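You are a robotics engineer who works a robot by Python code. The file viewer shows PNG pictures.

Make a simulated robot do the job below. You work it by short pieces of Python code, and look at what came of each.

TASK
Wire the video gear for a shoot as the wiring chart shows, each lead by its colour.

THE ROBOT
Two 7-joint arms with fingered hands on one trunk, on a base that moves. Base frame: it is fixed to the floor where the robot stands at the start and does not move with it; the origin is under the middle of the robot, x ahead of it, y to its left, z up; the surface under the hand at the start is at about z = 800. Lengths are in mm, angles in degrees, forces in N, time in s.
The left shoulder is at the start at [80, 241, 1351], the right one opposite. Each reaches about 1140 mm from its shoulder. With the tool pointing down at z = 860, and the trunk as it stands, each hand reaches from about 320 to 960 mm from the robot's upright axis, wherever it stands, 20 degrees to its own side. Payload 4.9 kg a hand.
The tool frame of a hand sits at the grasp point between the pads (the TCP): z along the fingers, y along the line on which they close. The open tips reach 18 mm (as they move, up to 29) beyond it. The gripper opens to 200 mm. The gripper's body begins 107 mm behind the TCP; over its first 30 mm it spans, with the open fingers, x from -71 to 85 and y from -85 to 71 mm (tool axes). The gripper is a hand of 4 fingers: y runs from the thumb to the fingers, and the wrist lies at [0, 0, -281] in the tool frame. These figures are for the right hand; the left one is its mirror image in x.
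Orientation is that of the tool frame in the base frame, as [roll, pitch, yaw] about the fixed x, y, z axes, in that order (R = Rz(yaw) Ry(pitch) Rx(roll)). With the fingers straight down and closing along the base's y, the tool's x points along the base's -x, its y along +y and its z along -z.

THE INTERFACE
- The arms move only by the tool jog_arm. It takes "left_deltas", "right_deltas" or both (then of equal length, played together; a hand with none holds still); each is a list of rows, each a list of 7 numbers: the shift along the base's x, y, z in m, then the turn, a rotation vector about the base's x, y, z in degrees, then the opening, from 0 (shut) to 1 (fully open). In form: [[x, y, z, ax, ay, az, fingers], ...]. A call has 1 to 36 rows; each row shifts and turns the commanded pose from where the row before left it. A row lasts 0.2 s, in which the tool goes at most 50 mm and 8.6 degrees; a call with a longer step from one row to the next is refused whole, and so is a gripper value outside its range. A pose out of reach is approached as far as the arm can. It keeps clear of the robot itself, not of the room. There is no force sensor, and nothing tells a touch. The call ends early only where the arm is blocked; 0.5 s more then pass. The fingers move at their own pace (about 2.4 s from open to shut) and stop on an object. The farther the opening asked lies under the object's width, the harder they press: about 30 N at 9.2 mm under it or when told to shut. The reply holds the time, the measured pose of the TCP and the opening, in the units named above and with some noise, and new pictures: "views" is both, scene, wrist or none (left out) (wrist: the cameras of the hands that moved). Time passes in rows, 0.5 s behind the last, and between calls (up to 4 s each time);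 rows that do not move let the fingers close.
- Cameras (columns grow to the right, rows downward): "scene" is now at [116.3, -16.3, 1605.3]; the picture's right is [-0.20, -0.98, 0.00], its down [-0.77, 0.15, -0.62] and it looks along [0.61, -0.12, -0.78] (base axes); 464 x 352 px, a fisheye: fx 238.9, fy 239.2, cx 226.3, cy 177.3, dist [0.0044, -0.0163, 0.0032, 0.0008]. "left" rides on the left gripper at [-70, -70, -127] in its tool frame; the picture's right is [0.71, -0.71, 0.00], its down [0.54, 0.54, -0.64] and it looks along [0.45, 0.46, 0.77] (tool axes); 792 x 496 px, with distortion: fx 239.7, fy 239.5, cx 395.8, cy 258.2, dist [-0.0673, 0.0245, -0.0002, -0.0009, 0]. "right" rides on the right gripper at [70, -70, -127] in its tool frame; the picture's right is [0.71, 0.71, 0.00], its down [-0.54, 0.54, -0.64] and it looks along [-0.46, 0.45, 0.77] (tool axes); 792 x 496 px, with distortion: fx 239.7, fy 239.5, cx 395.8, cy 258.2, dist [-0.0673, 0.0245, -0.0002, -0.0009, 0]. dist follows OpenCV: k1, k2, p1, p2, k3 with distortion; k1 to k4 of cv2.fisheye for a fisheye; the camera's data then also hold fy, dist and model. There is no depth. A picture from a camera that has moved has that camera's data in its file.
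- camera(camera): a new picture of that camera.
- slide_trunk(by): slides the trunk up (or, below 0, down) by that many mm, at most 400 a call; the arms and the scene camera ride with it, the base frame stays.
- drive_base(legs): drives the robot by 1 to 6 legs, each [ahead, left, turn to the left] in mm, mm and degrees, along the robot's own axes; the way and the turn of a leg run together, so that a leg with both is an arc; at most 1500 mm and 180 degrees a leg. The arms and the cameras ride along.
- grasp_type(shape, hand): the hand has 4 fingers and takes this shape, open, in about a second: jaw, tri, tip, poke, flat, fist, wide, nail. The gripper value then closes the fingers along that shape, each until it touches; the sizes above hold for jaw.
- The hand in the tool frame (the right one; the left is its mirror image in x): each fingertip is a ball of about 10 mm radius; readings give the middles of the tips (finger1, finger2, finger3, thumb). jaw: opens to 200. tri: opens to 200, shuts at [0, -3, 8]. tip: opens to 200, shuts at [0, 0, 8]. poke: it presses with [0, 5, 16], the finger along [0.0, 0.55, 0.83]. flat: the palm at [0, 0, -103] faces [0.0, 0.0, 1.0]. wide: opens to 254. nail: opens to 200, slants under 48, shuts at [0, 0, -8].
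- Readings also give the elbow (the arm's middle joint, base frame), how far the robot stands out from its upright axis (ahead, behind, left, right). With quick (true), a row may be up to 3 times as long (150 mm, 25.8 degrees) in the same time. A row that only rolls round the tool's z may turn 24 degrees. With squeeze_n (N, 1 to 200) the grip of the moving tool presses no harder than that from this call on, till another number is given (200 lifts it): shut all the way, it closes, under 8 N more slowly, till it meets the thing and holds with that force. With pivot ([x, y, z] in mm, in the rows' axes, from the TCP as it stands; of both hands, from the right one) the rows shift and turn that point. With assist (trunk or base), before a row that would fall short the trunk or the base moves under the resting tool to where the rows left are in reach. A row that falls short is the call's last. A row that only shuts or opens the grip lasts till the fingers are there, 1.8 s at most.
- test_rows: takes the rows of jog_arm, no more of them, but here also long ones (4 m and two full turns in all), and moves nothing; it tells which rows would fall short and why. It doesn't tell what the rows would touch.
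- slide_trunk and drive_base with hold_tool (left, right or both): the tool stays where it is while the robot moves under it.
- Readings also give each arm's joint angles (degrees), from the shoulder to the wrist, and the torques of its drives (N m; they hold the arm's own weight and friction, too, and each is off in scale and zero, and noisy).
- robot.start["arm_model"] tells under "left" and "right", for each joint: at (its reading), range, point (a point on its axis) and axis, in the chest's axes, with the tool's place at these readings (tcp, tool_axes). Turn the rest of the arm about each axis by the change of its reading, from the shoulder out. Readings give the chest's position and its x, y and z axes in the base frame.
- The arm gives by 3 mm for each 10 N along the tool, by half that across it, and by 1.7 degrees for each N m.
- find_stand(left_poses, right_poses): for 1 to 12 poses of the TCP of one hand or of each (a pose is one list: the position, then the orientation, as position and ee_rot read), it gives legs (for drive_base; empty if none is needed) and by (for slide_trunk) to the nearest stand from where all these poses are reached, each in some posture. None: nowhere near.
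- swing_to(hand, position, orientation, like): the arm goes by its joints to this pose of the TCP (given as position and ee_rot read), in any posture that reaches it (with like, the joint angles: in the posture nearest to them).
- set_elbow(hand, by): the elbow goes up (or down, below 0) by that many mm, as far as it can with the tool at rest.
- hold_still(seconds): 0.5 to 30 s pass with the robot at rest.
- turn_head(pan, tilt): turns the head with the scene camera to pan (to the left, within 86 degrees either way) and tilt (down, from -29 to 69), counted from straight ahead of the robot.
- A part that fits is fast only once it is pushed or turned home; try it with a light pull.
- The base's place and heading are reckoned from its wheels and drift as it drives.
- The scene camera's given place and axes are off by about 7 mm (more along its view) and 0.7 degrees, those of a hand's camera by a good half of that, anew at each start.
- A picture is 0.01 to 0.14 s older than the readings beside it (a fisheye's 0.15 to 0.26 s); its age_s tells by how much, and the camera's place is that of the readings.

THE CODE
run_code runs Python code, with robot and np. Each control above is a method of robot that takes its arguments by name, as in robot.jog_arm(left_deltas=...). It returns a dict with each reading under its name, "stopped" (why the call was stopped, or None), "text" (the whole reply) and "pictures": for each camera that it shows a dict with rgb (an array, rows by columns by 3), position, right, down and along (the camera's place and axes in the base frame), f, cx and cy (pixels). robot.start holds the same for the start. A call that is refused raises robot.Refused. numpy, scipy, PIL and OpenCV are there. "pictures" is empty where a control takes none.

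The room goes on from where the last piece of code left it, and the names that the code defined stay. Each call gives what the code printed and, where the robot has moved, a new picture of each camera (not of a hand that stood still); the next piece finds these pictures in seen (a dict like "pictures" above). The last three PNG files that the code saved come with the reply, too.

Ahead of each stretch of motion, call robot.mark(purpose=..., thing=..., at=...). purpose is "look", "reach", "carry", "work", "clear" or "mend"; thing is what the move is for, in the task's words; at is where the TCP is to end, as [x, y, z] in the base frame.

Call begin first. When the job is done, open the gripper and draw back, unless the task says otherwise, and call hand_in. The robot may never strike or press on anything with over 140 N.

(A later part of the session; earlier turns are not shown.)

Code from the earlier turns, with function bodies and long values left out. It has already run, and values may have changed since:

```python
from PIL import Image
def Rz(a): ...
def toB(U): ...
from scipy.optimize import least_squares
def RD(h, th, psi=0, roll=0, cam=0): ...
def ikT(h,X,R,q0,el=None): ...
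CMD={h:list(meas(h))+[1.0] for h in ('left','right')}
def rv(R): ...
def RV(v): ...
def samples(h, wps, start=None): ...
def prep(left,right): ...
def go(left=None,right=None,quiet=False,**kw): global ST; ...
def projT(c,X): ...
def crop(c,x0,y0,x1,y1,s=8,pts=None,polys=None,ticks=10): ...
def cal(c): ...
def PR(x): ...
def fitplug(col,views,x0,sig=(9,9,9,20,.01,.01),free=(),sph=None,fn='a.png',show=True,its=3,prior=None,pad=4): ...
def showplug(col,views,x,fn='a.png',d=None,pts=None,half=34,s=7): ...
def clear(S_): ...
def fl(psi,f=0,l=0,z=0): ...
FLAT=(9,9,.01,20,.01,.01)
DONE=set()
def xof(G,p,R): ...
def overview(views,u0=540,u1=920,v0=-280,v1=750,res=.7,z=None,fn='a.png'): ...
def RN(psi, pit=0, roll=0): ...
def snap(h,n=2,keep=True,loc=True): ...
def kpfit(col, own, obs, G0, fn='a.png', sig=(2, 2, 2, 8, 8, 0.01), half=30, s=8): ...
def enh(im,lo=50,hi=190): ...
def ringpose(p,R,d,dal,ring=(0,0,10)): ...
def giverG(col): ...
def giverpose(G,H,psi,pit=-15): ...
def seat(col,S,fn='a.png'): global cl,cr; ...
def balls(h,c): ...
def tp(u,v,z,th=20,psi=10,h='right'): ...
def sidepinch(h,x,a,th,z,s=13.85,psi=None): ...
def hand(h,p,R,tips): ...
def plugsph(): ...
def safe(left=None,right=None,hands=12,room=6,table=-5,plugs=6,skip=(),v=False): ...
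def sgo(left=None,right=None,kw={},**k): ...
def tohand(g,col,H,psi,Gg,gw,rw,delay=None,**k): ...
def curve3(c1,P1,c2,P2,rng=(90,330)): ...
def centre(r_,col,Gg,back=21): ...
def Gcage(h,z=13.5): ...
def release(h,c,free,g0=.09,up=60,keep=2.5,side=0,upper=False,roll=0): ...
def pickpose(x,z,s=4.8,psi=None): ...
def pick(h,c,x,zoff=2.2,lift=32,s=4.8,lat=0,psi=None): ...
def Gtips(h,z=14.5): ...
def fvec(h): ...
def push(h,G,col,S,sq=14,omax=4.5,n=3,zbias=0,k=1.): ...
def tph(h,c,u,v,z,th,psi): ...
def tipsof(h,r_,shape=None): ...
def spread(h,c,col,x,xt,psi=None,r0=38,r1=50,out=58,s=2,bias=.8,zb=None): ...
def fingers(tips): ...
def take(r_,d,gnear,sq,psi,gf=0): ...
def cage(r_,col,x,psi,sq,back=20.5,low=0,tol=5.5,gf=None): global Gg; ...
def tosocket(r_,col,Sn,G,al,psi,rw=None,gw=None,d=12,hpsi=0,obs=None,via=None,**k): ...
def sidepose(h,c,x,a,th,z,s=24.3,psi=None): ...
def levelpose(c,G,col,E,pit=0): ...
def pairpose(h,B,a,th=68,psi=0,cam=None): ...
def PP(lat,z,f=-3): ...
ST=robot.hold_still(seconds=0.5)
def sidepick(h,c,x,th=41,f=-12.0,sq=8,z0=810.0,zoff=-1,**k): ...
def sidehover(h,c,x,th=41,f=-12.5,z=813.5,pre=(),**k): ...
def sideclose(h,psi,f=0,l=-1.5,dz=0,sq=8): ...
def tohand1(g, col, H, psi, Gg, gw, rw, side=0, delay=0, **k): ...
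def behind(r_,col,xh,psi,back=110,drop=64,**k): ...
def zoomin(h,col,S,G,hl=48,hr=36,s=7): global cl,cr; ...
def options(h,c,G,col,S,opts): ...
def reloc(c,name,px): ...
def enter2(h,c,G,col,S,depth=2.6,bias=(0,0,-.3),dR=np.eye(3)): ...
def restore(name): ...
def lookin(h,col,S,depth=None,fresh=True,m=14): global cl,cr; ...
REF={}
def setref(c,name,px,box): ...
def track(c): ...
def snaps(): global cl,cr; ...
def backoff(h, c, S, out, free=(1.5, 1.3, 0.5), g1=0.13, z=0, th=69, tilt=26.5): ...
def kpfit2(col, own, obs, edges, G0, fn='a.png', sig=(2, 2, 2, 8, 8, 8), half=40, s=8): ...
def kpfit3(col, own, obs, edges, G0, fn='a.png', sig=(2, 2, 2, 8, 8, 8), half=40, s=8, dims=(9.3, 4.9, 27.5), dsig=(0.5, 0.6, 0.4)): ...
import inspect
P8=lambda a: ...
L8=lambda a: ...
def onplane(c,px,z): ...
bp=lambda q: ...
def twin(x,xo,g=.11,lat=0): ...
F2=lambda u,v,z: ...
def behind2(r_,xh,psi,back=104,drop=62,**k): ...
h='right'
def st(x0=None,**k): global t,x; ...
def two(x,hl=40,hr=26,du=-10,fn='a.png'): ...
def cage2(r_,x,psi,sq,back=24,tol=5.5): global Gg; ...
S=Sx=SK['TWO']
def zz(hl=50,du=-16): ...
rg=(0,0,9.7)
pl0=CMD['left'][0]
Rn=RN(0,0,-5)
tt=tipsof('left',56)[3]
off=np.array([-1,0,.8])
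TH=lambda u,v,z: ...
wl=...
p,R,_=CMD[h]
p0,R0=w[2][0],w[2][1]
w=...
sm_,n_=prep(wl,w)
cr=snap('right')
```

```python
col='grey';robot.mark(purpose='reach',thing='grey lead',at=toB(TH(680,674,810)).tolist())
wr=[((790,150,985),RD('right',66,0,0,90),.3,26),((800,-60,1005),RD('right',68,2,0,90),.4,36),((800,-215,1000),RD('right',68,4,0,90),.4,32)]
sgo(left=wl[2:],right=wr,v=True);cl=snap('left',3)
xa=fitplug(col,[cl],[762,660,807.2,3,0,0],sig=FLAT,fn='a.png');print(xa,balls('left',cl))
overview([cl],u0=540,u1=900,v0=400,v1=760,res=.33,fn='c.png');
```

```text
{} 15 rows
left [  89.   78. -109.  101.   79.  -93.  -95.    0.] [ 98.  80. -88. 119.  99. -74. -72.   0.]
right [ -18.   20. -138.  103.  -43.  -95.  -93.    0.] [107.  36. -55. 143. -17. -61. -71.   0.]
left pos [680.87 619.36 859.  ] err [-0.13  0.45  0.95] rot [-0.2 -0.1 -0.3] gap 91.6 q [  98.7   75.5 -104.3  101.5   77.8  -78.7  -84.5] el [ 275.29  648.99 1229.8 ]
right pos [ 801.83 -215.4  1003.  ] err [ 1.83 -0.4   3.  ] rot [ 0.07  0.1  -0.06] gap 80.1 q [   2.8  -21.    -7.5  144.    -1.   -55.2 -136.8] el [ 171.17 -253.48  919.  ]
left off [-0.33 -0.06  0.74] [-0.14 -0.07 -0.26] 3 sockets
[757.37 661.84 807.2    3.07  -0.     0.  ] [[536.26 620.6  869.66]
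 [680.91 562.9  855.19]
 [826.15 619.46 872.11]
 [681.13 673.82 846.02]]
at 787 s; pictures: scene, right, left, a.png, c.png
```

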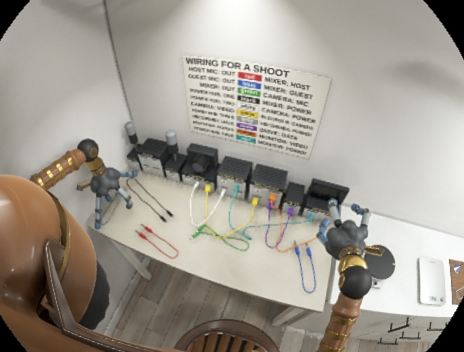

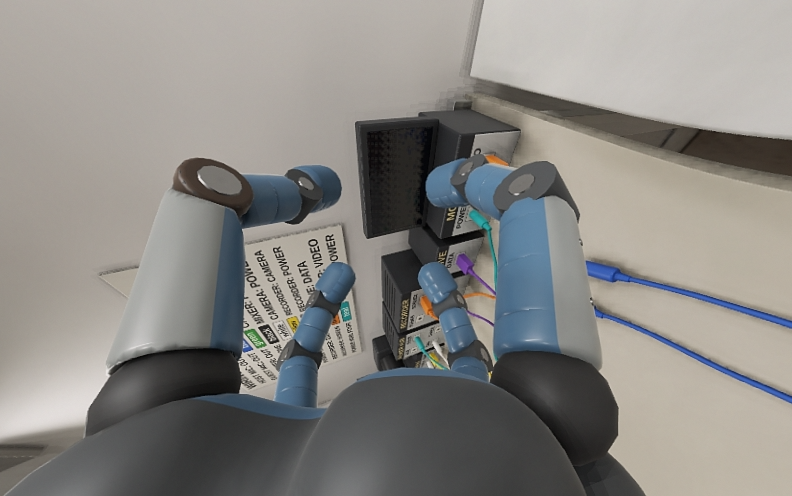

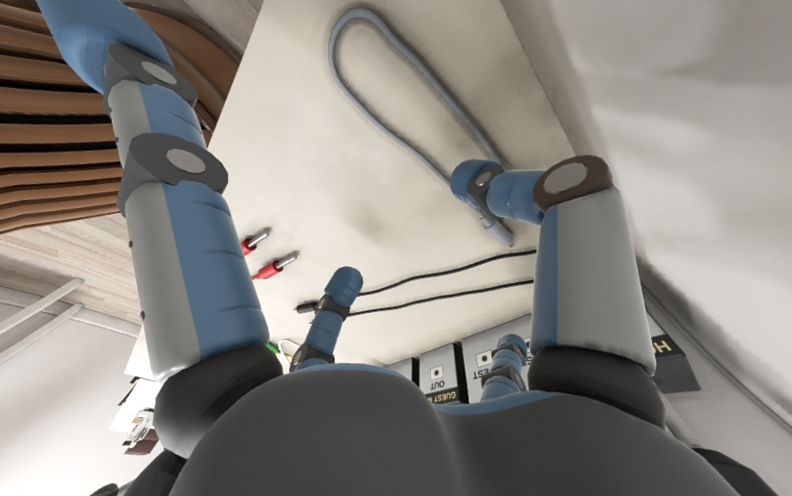

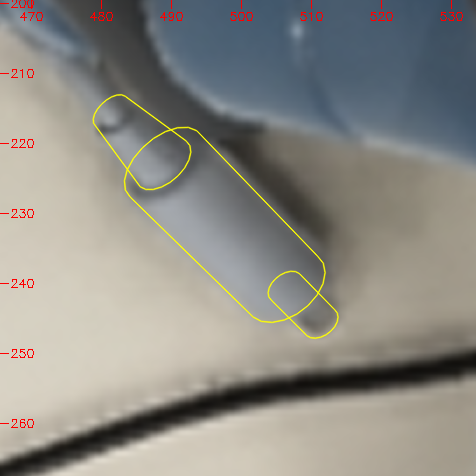

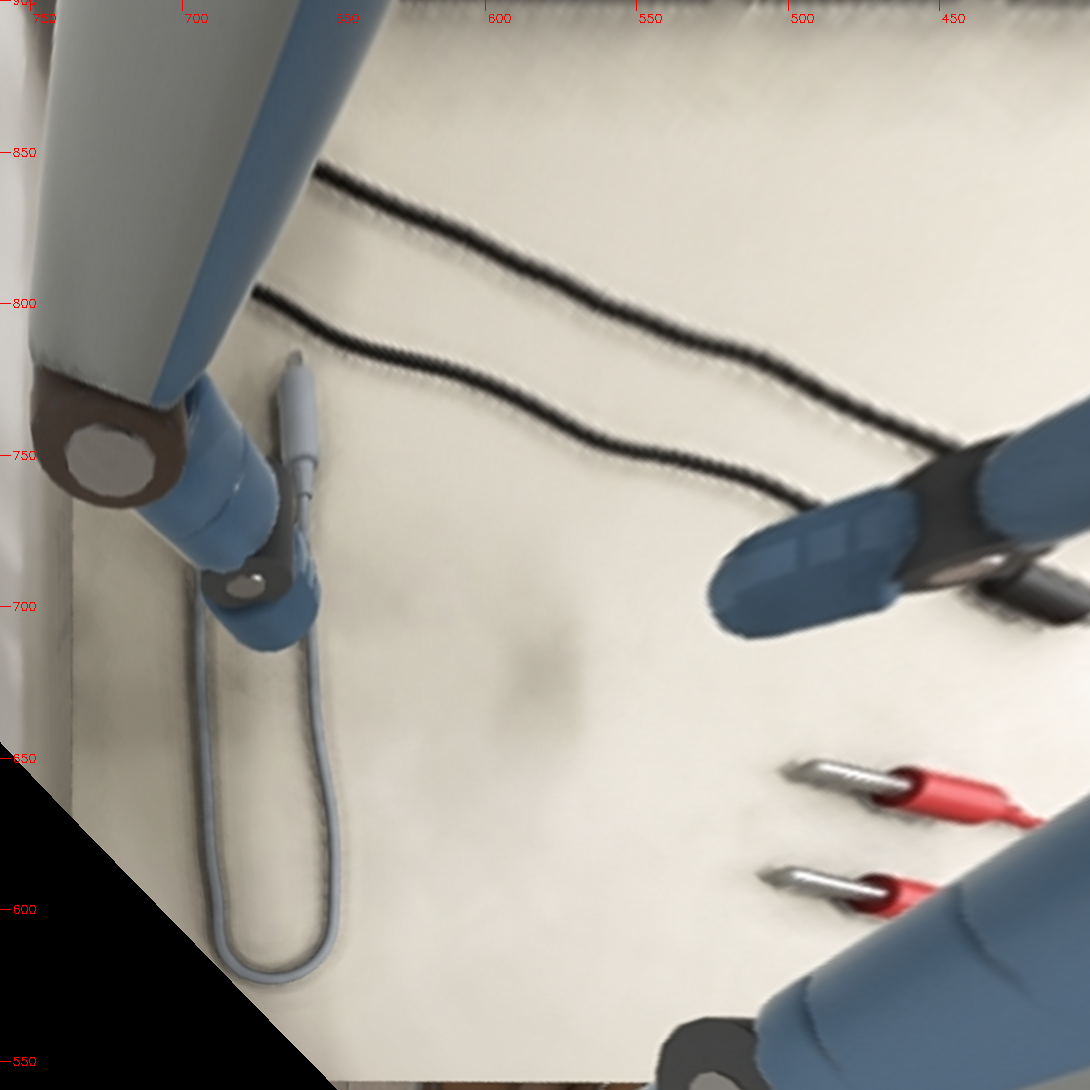

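```python
off=np.array([-.5,0,.9])
wl=[(TH(684,675,822),Rn,.46,14),(TH(684,675,809.8),Rn,.46,6),(TH(683,655,809.8),Rn,.46,10),(TH(677,515,809.8),Rn,.46,17),(TH(677,519,835),Rn,.46,12),(TH(685,560,862),Rz(14)@Rn,.3,22)]
robot.mark(purpose='work',thing='grey lead, drawn out of the corner',at=toB(TH(677,515,809.8)).tolist())
sgo(left=wl,kw=dict(quiet=True));cl=snap('left',3)
overview([cl],u0=540,u1=900,v0=400,v1=760,res=.33,fn='c.png');
```

```text
{'l:table': (-2.7, 16, 54)} 23 rows
left off [-0.32 -1.16  1.09] [-0.23  0.42 -0.2 ] 3 sockets
at 792 s; pictures: scene, left, c.png
```

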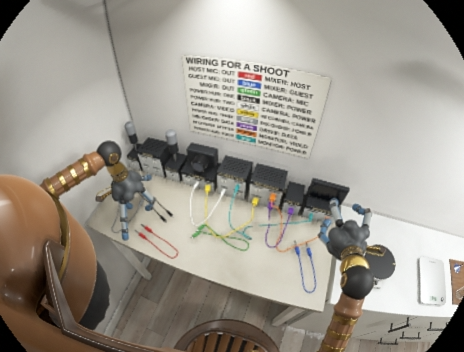

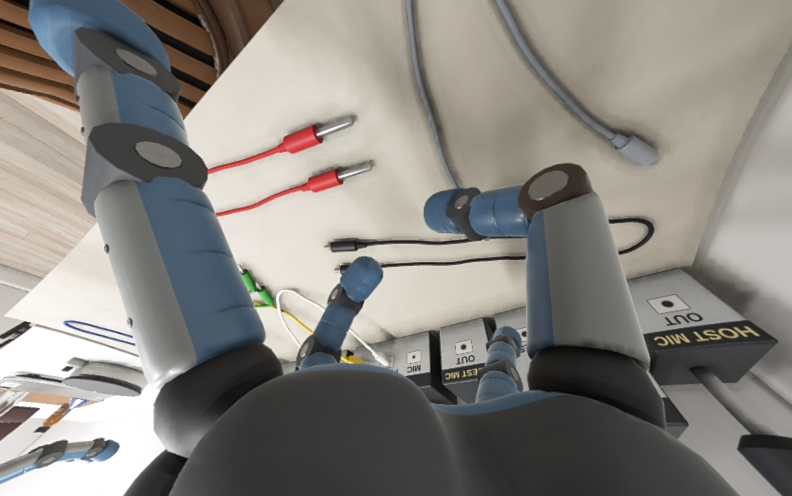

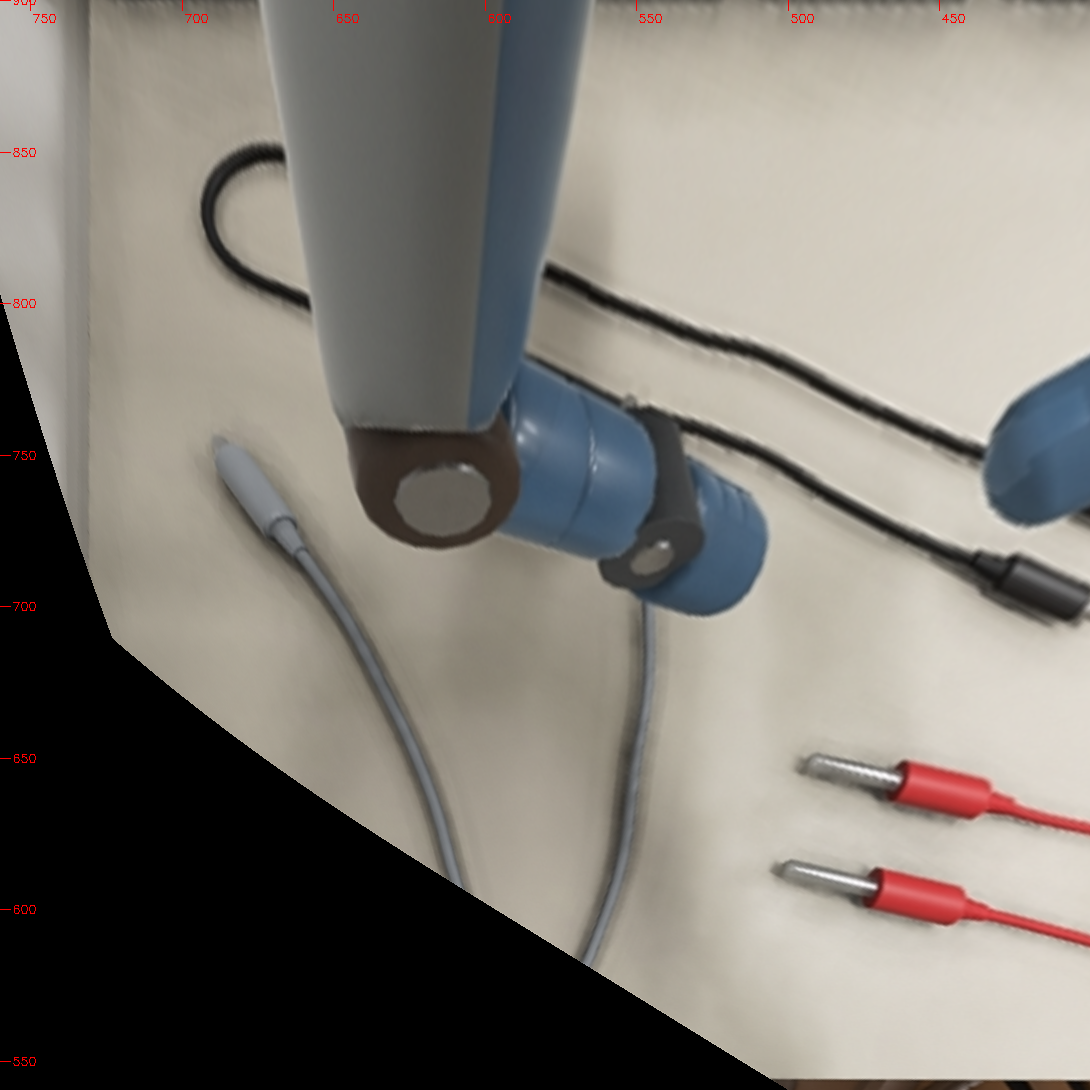

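```python
cs=snap('scene',4,loc=False)
Image.fromarray(cs['rgb'][165:265,80:200]).resize((1200,1000),Image.LANCZOS).save('c.png')
Image.fromarray(enh(crop(cal(cl),430,170,560,270,10,ticks=10),20,200)).save('a.png')
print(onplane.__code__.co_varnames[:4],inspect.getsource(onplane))
```

```text
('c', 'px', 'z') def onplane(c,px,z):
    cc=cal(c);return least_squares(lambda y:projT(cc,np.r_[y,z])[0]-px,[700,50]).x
at 792 s; pictures: c.png, a.png
```

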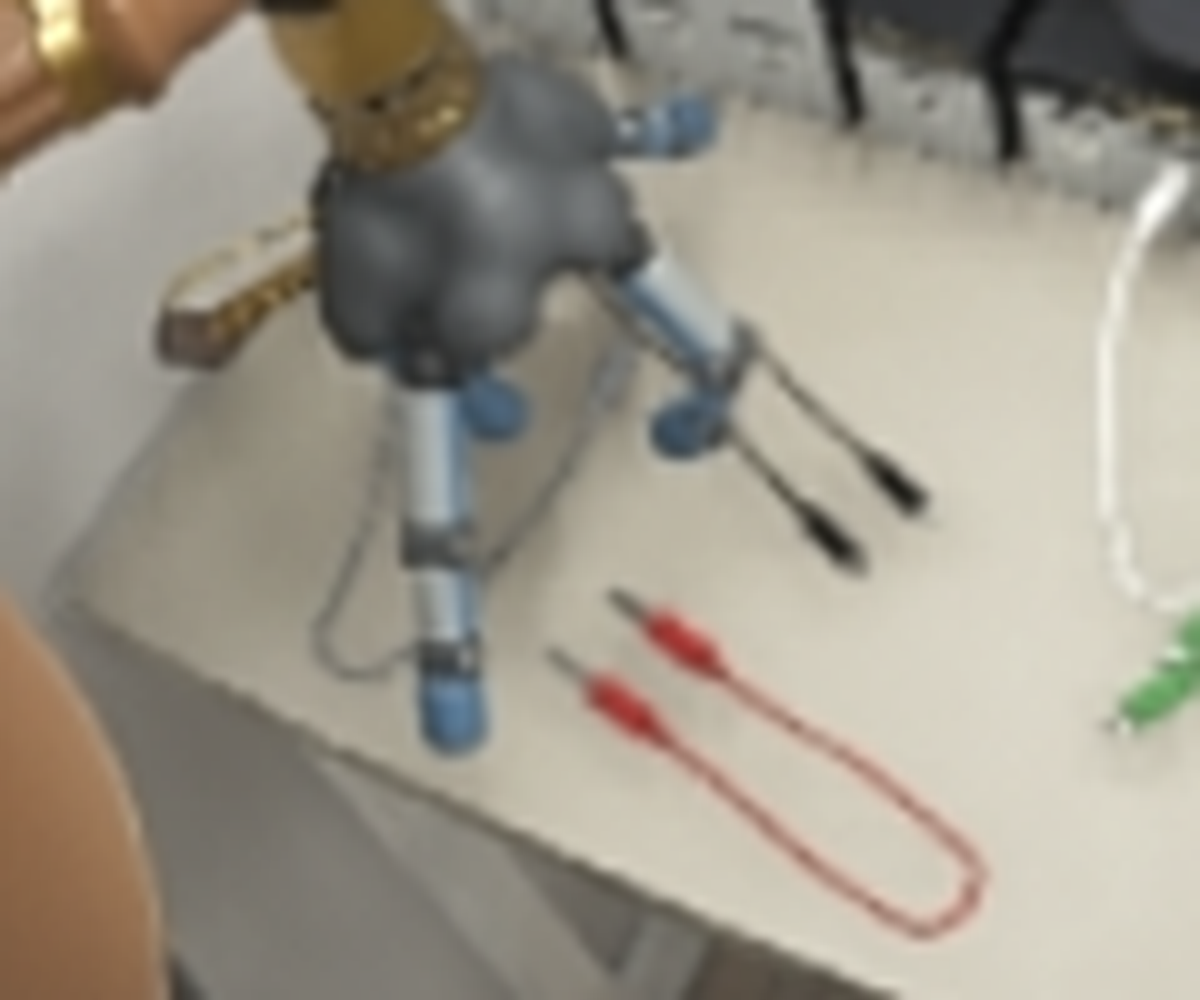

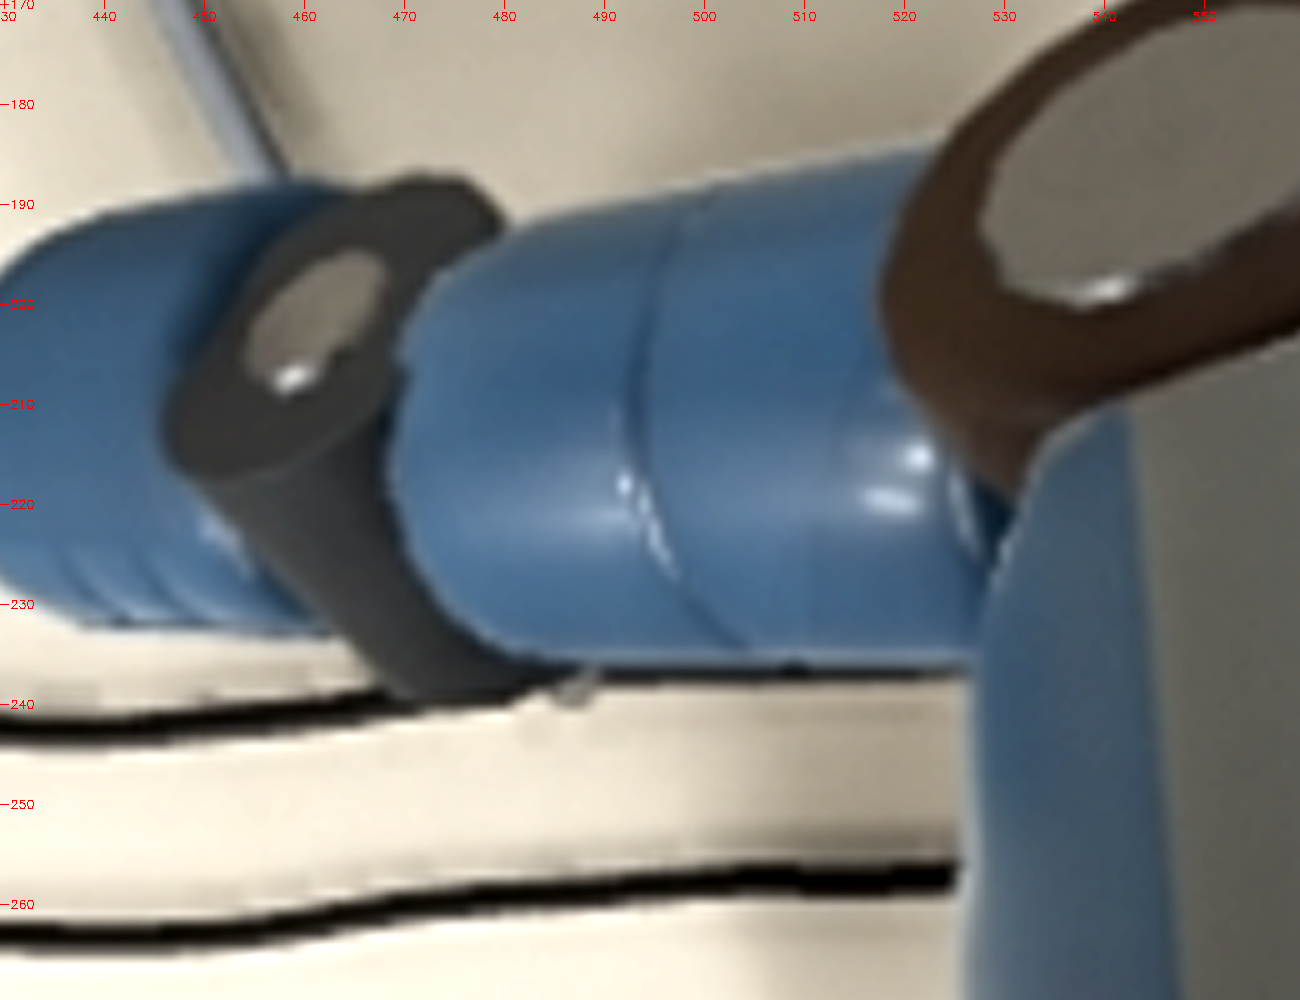

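```python
tt=np.array(ST['left_fingertips'])[1];print(ST['left_fingertips']);Rn=RN(8,0,6);off=np.array([-.5,0,.9]);F2=lambda u,v,z:np.array([u,v,z])-Rn@tt-off
x2=np.array([738,585,807.2,14,0,0.]);pk,Rk=pickpose(x2,836)
wl=[(F2(738,528,850),Rn,.3,20),(F2(738,529,826),Rn,.3,12),(F2(738,529.5,812.6),Rn,.3,6),(F2(736,571,812.4),Rn,.3,11),(F2(738,563,832),Rn,.28,12),(pk,Rk,.11,10)]
robot.mark(purpose='work',thing='grey plug, slid clear of the black cord',at=toB(F2(736,571,812.4)).tolist())
sgo(left=wl,kw=dict(quiet=True));cl=snap('left',3)
xa=fitplug(col,[cl],x2,sig=FLAT,fn='a.png');print(xa)
overview([cl],u0=540,u1=900,v0=400,v1=760,res=.33,fn='c.png');
```

```text
[[-143.7, 0.3, -11.5], [0.4, 33.9, -0.6], [140.4, -0.1, -8.7], [-0.1, -35.3, -1.0]]
{'l:table': (0.7, 13, 18), 'l:mixer': (6.1, 17, 36)} 18 rows
left off [-0.57 -1.22  2.06] [-0.06  0.5   0.07] 1 sockets
[740.01 589.75 807.2   10.29   0.     0.  ]
at 796 s; pictures: scene, left, a.png, c.png
```

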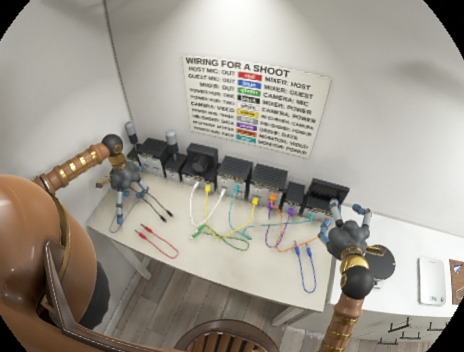

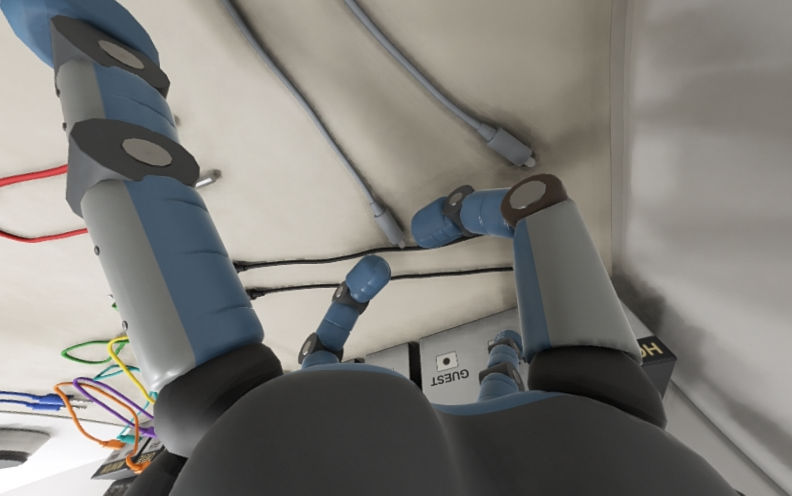

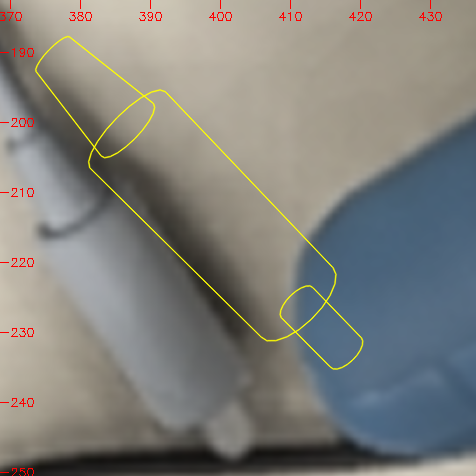

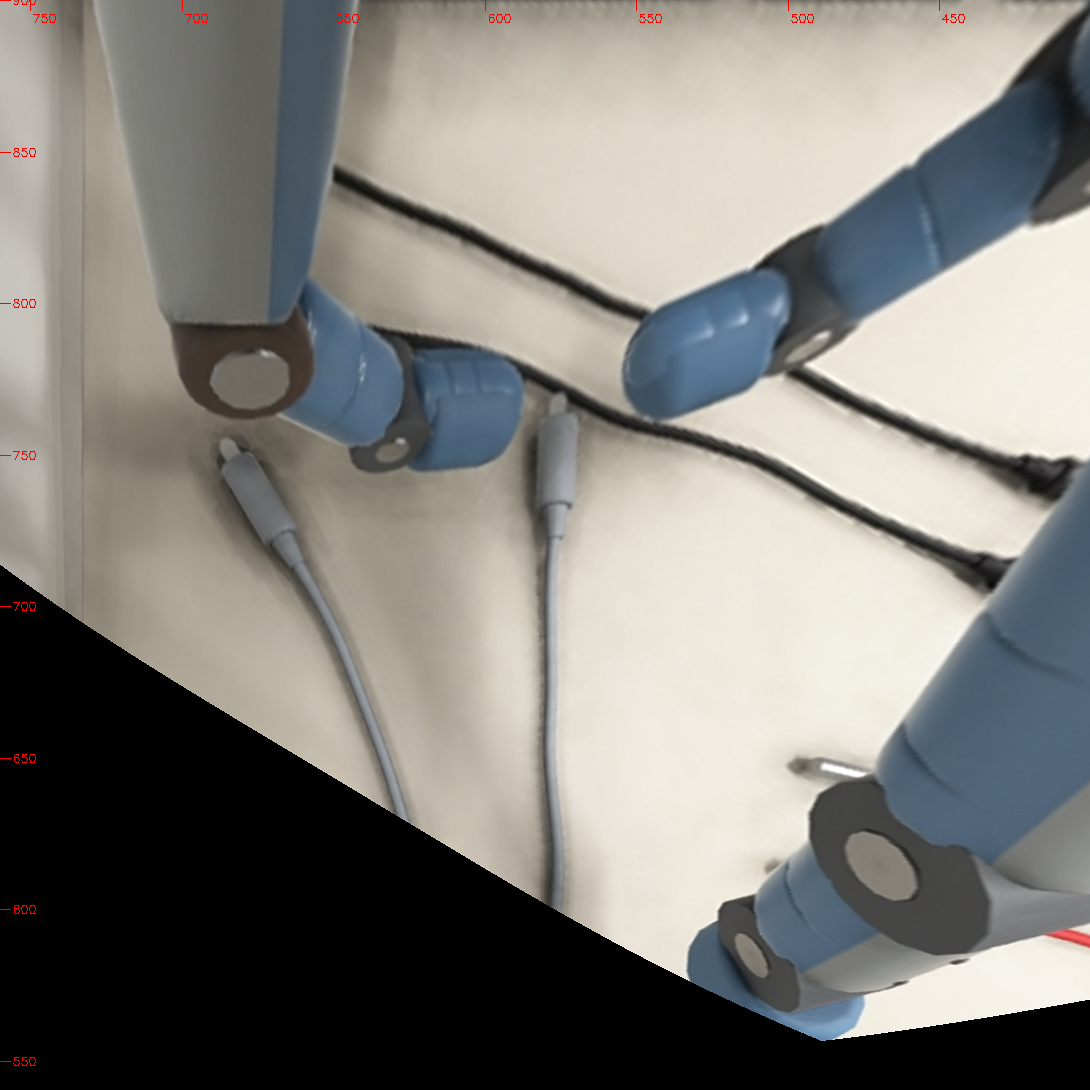

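```python
xa=fitplug(col,[cl],[746,577.5,807.2,-1,0,0],sig=(3,3,.01,6,.01,.01),fn='a.png');print(xa,ST['left_fingertips'])
for ps in (-15,-20,-25):
    pk,Rk=pickpose(xa,801.7,6,ps);Hs=hand('left',pk,Rk,tipsof('left',21));print(ps,{k:(round(float(v_[0]),1),v_[1]) for k,v_ in clear(Hs).items() if v_[0]<25},(pk+tipsof('left',21)@Rk.T).round()[[1,3]].tolist())
```

```text
[745.27 576.9  807.2   -1.72  -0.    -0.  ] [[-146.2, 0.0, -13.1], [0.2, 23.3, -8.2], [143.3, 1.0, -10.2], [0.3, -23.6, -8.4]]
-15 {'table': (-1.9, 18), 'mixer': (0.4, 36)} [[748.0, 556.0, 810.0], [759.0, 597.0, 810.0]]
-20 {'table': (-1.9, 18), 'mixer': (4.2, 36), 'gmic': (16.3, 36)} [[746.0, 557.0, 810.0], [760.0, 596.0, 810.0]]
-25 {'table': (-1.9, 18), 'mixer': (9.4, 36), 'gmic': (11.7, 36)} [[744.0, 558.0, 810.0], [762.0, 596.0, 810.0]]
at 796 s; pictures: a.png
```

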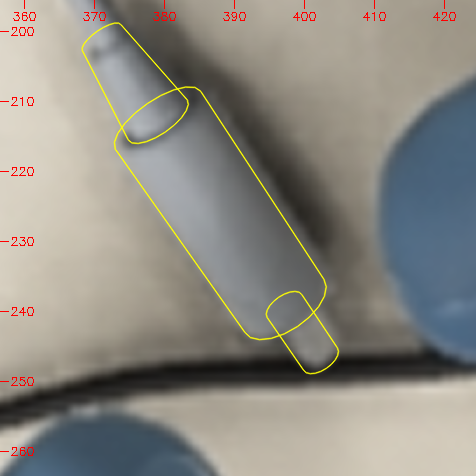

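```python
def pick2(h,c,x,zoff=1.2,lift=32,s=4.5,lat=0,psi=None,pre=[],back=(0,0),**k):
    pk,Rk=pickpose(x,801.7,s,psi);off=c['off'].copy();off[2]=zoff
    pk=pk+fl(x[3],0,lat)-off;Rk=RV(-rv(c['tcp'][1]@c['cmd'][1].T))@Rk
    robot.mark(purpose='reach',thing=col+' plug',at=toB(pk).tolist())
    sgo(**{h:pre+[(pk+[0,0,14],Rk,None,16),(pk,Rk,None,5)]},kw=dict(quiet=True),**k)
    go(**{h:[(None,None,0)]},squeeze_n=5,quiet=True)
    go(**{h:[(pk+[*back,lift],None,0,8)]},quiet=True);t=np.array(ST[h+'_fingertips']);print('gap',ST[h+'_finger_gap'],t.tolist())
    return t[1,1]-t[3,1]-20
gp=pick2('left',cl,xa,s=5.5,psi=-22,pre=[((738,582,833),RN(0),.11,10),((744,578,826),RN(-20),.11,10)],back=(-10,0),room=3)
cl=snap('left');Gg=giverG(col);showplug(col,[cl],xof(Gg,*cl['tcp']),fn='b.png',half=40,s=10)
```

```text
{'l:table': (-3.2, 8, 18), 'l:mixer': (5.1, 5, 36), 'l:gmic': (13.8, 5, 36)} 9 rows
gap 8.9 [[-122.5, 0.2, 4.0], [-0.9, 13.1, -9.3], [119.9, -0.2, 3.9], [0.2, -13.4, -8.9]]
left off [ 0.74 -2.68 -0.38] [ 0.07  0.19 -0.07] 4 sockets
at 801 s; pictures: scene, left, b.png
```

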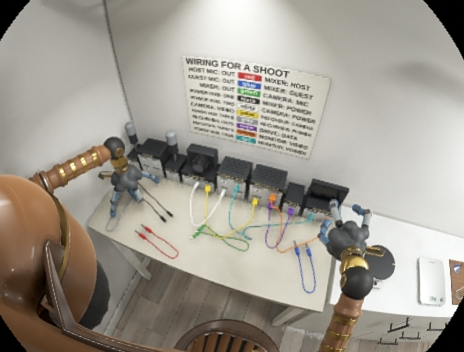

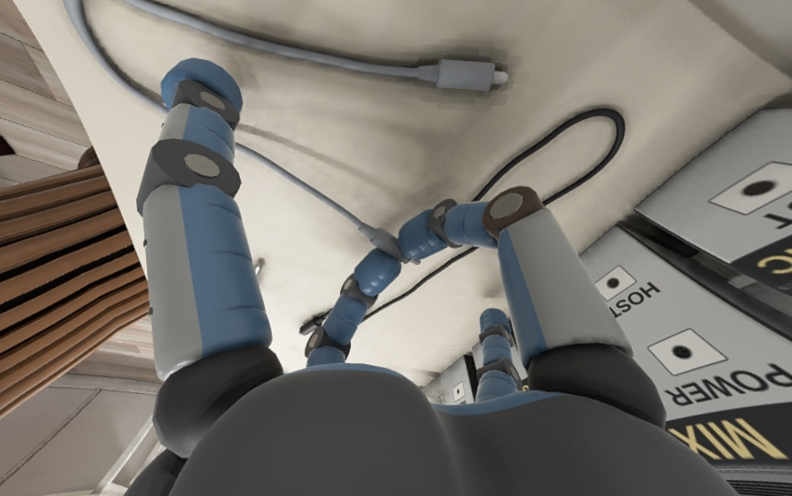

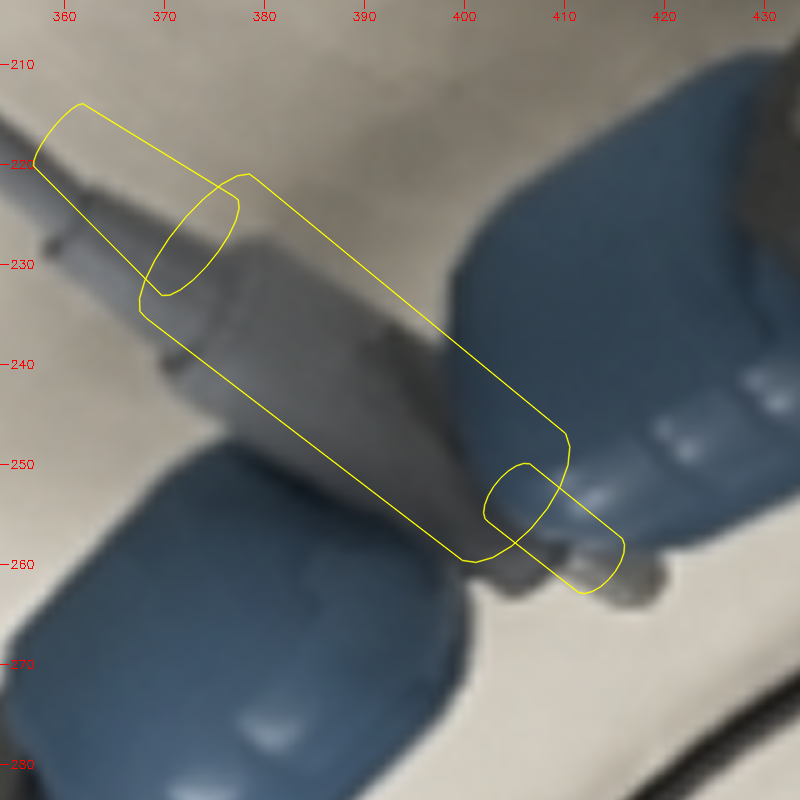

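```python
Gg=(np.array([-6.5,.5,-3.5]),Rz(-5).T@np.diag([1.,-1,-1]) if 0 else np.diag([1.,-1,-1]));H=np.array([778,190,1010.]);psi=5;p=CMD['left'][0]
pg,Rg=giverpose(Gg,H,psi)
gw=[(p+[-12,0,50],None,0,16),((700,590,1000),RN(-18,10),0,24),((700,600,1150),RN(-12,25),0,24),((720,570,1250),RN(-10,30),0,20),((735,500,1262),RN(-10,30),0,18),((740,150,1262),RN(-12,28),0,26),((690,20,1255),RN(-12,28),0,22),((640,-35,1225),RN(-12,28),0,14),((632,-42,1200),RN(-12,26),0,9)]
safe(left=gw,v=True)
q=np.array(ST['left_joint angles'])
for w_ in gw: q,e,pts=ikT('left',np.array(w_[0],float),w_[1] if w_[1] is not None else CMD['left'][1],q,None);print(q.round(),round(e,1),pts[3].round())
```

```text
{} 59 rows
left [  18.   70. -106.  101.   72. -115.  -96.    0.] [107.  89. -49. 145.  86. -78.  18.   1.]
[  91.   77. -103.  104.   74.  -80.  -95.] 0.0 [ 330.  655. 1241.]
[ 101.   89. -100.  115.   86.  -72.  -94.] 0.0 [ 248.  668. 1339.]
[107.  72. -70. 120.  85. -91. -92.] 0.0 [ 210.  644. 1225.]
[103.  78. -61. 122.  91. -91. -84.] 0.0 [ 233.  660. 1278.]
[ 97.  79. -59. 128.  90. -93. -73.] 0.0 [ 275.  665. 1285.]
[ 61. 101. -66. 142.  89. -87. -17.] 0.0 [ 541.  582. 1453.]
[ 38. 105. -69. 143.  88. -93.   6.] 0.0 [ 656.  451. 1486.]
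[ 25. 107. -74. 145.  86. -94.  20.] 0.0 [ 694.  364. 1497.]
[ 23. 105. -78. 145.  85. -94.  22.] 0.0 [ 704.  350. 1480.]
at 801 s; pictures: scene
```

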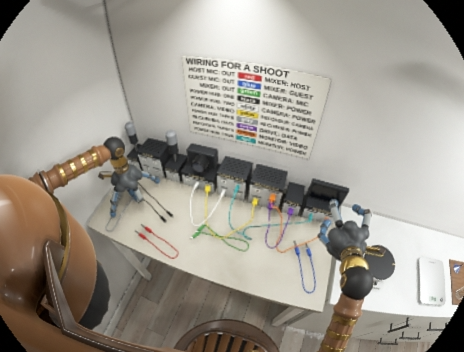

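```python
gw=[(p+[-14,0,50],None,0,16),((705,600,1000),RN(-18,10),0,24),((705,615,1150),RN(-12,20),0,22),((712,605,1205),RN(-10,22),0,16),((728,570,1258),RN(-10,22),0,16)]
robot.mark(purpose='carry',thing='grey lead, lifted clear of the others',at=toB(gw[-1][0]).tolist())
sgo(left=gw,kw=dict(squeeze_n=8));cl=snap('left');cs=snap('scene',2,loc=False);print(ST['left_finger_gap'])
Image.fromarray(cs['rgb'][100:290,40:240]).resize((1200,1140),Image.LANCZOS).save('c.png')
```

```text
{'l:wall': (19.1, 16, 80)} 26 rows
left pos [ 726.67  569.51 1259.7 ] err [-1.33 -0.49  1.7 ] rot [ 0.07  0.39 -0.3 ] gap 7.0 q [100.5  87.9 -64.3 116.8  97.2 -92.4 -82.7] el [ 256.03  663.45 1352.  ]
left off [-0.87 -1.03  1.39] [ 0.03  0.42 -0.34] 5 sockets
7.0
at 808 s; pictures: scene, left, c.png
```

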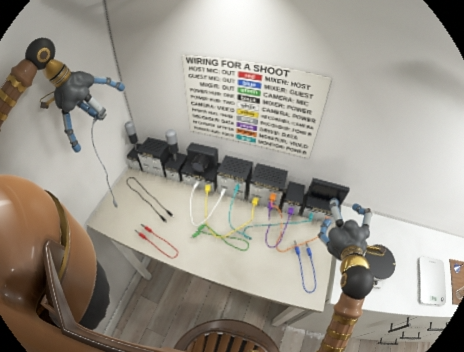

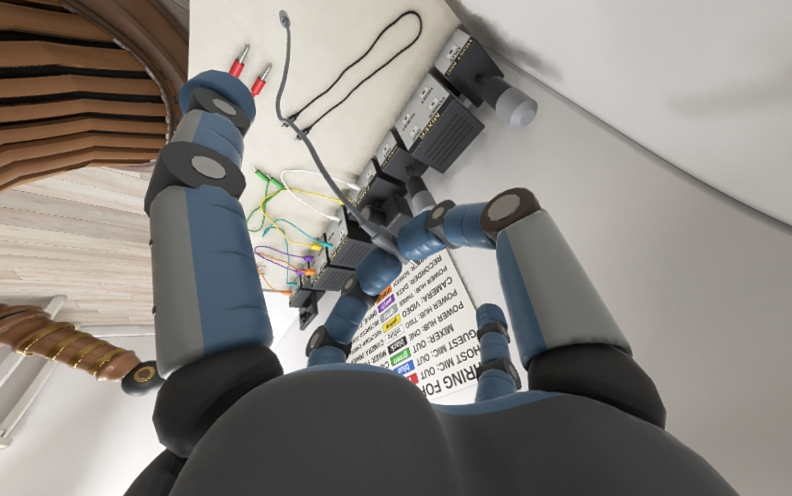

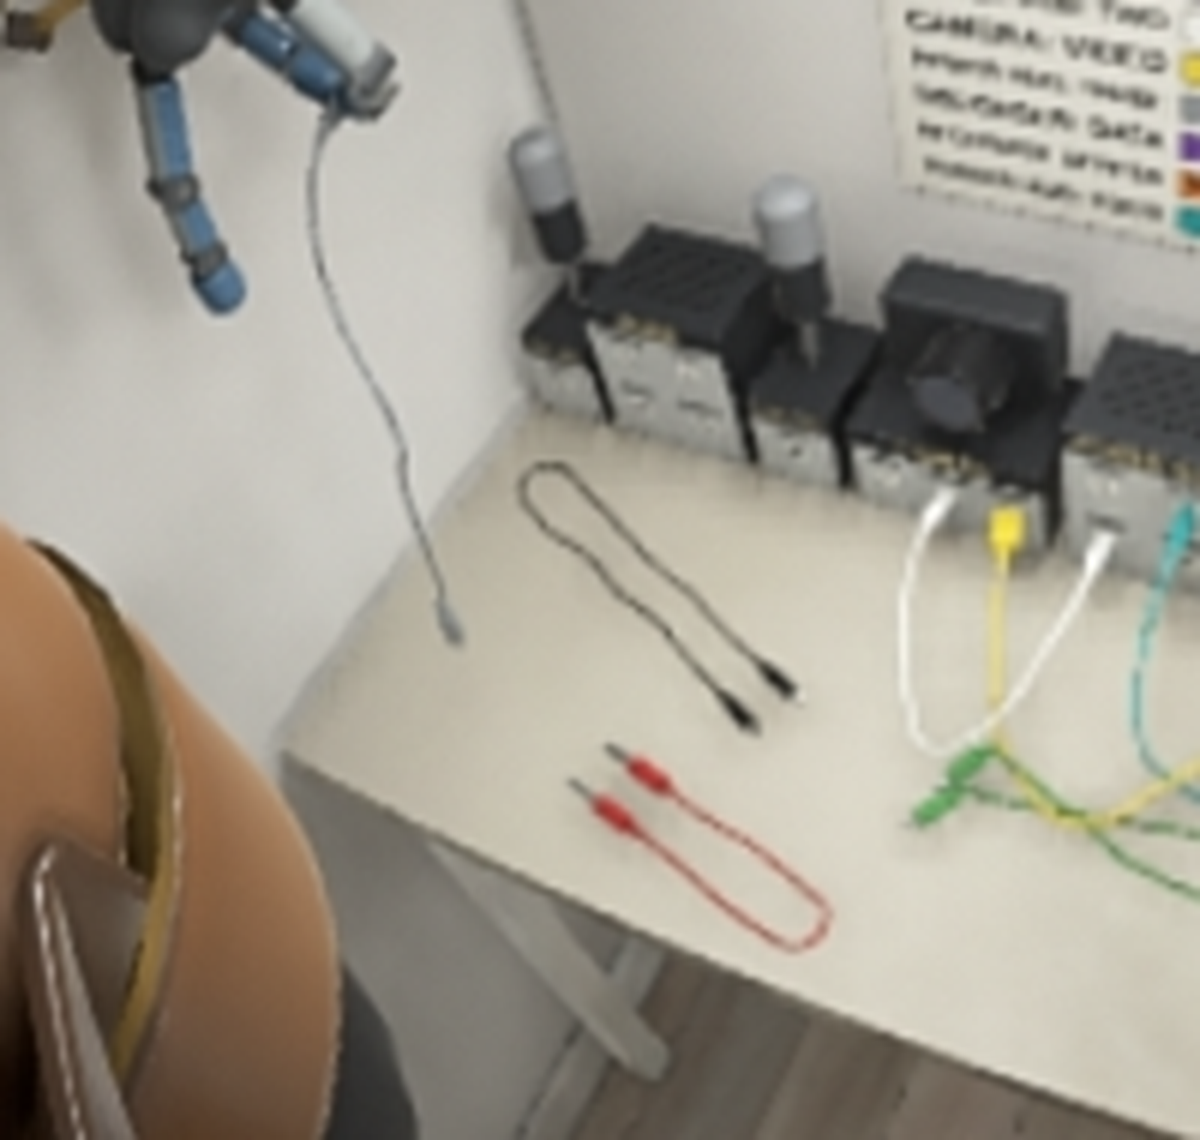

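```python
def tri2(vs,px,X0=(700,500,880.)):
    cc=[c if c['h']=='scene' else cal(c) for c in vs]
    s_=least_squares(lambda X:np.concatenate([projT(c,X[None])[0]-p_ for c,p_ in zip(cc,px)]),np.array(X0,float));return s_.x,s_.fun
X,r_=tri2([cs,cl],[(115.3,205.3),(284.5,19)]);print(X,r_,X-cl['tcp'][0])
```

```text
[647.99 580.16 896.13] [ 0.03 -0.03 -0.01 -0.01] [ -79.14   11.2  -363.25]
at 808 s; pictures: none, as the robot has not moved
```

```python
gw=[((735,520,1250),RN(-10,22),0,14),((738,150,1245),RN(-10,22),0,24),((705,10,1232),RN(-10,22),0,18),((686,-36,1205),RN(-10,22),0,10),((685,-36,1188),RN(-10,22),0,7),((700,0,1170),RN(-8,19),0,12),((735,70,1133),RN(-4,10),0,18),((765,140,1075),RN(1,-3),0,20),(pg+[0,0,22],RN(psi,-11),0,18),(pg,Rg,0,12)]
n_=len(samples('left',gw))
wr=[(None,None,None)]*(n_-6)+[((750,-100,1005),RD('right',72,4,0,90),.4,30),((690,40,990),RD('right',76,5,0,90),.4,26)]
robot.mark(purpose='carry',thing='grey plug, to the other hand',at=toB(pg).tolist())
sgo(left=gw,right=wr,kw=dict(quiet=True));C=snaps();xh=xof(Gg,*cl['tcp']);showplug(col,[cl,cr],xh,'a.png',half=36,s=9);print(ST['left_finger_gap'])
```

```text
{'l:wall': (21.3, 7, 97), 'l:hub': (20.4, 58, 36)} 64 rows
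left off [-0.82 -0.67  0.82] [-0.26  0.03 -0.01] 4 sockets
right off [1.43 0.74 2.39] [-0.24  0.13 -0.4 ] 2 sockets
6.9
at 824 s; pictures: scene, right, left, a.png
```

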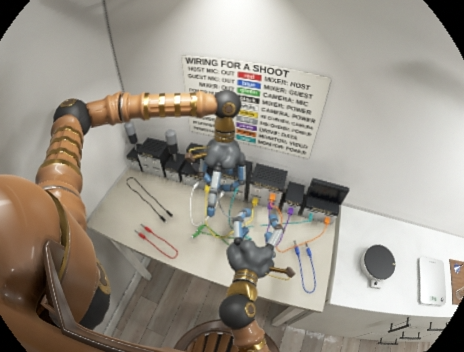

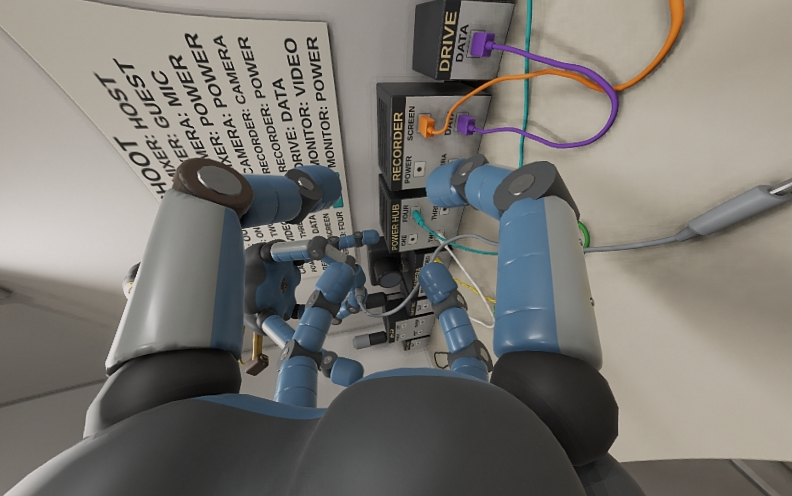

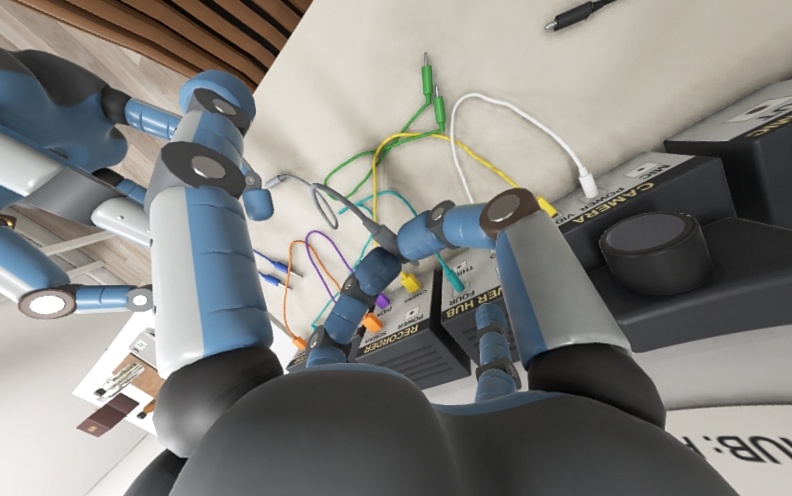

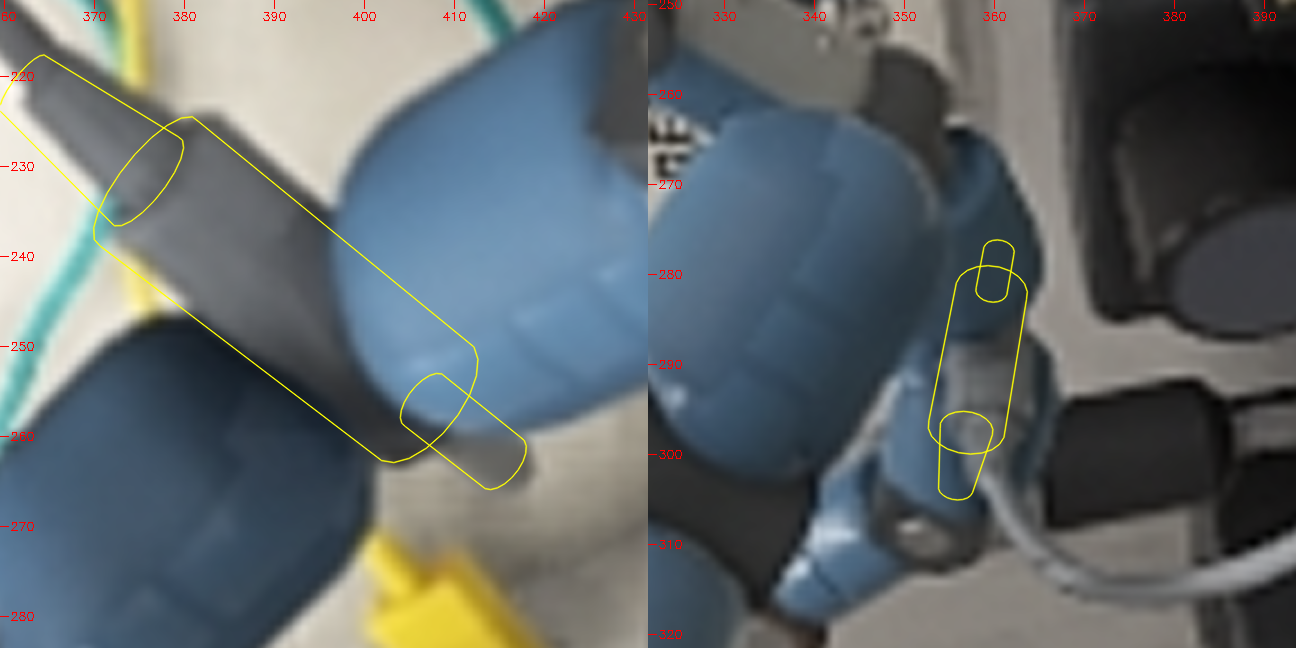

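```python
Y=curve3(cr,[(360,304),(366,313),(380,316),(400,307),(415,290),(445,243),(465,236),(492,241),(590,250),(680,238)],cl,[(360,217),(335,195),(320,185),(312,190),(318,210),(333,228),(338,220),(330,200),(305,182),(285,176)],rng=(90,330))
print(np.c_[(Y[:,:3]-xh[:3])@Rz(psi),Y[:,3]].round(1))
obs=[(cl,(-27.7,0,0),(376.5,231),.6),(cl,(-38.7,0,0),(364.5,220),.8),(cl,(8.8,0,0),(415.5,263),1.),(cr,(-27.7,0,0),(359,296.5),.8),(cr,(-38.7,0,0),(359.3,302.5),.7)]
x,_=kpfit(col,cl,obs,Gg,sig=(3,1,2,8,8,.01),half=36,s=9);print(xh,(balls('left',cl)[[1,3]]-x[:3])@PR(x))
print(onplane(cr,(730,210),807),onplane(cr,(690,234),807))
```

```text
[[ -42.4  -20.     1.6    0.2]
 [ -50.1  -11.4   -3.5    0.3]
 [ -65.8  -21.9  -17.2    0.3]
 [ -64.   -28.3  -40.1    0. ]
 [ -56.6  -42.8  -58.7    0.3]
 [ -37.3  -86.1  -95.9    0.1]
 [ -38.8  -92.6 -117.4    0.1]
 [ -54.8  -93.4 -140.2    0.1]
 [-121.5 -124.7 -179.4    0.1]
 [-149.6 -150.7 -207.2    1.7]]
res [ 0.25 -0.1  -0.35 -0.11  0.12  0.18  0.12 -0.18 -0.33  0.1 ] plug [ 777.93  188.76 1008.36    4.98  -11.8    -0.26] 
 in hand: centre [-5.19  1.14 -1.29] axis [99.84 -0.08 -5.67] pin end [17.42  1.12 -2.57] | pin at [ 800.02  190.69 1003.72]
[ 777.18  189.35 1010.83    4.92  -15.06   -0.26] [[  4.63 -10.66   7.86]
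 [  5.64  12.34   7.61]]
[635.95   1.3 ] [638.5   20.11]
at 824 s; pictures: a.png
```

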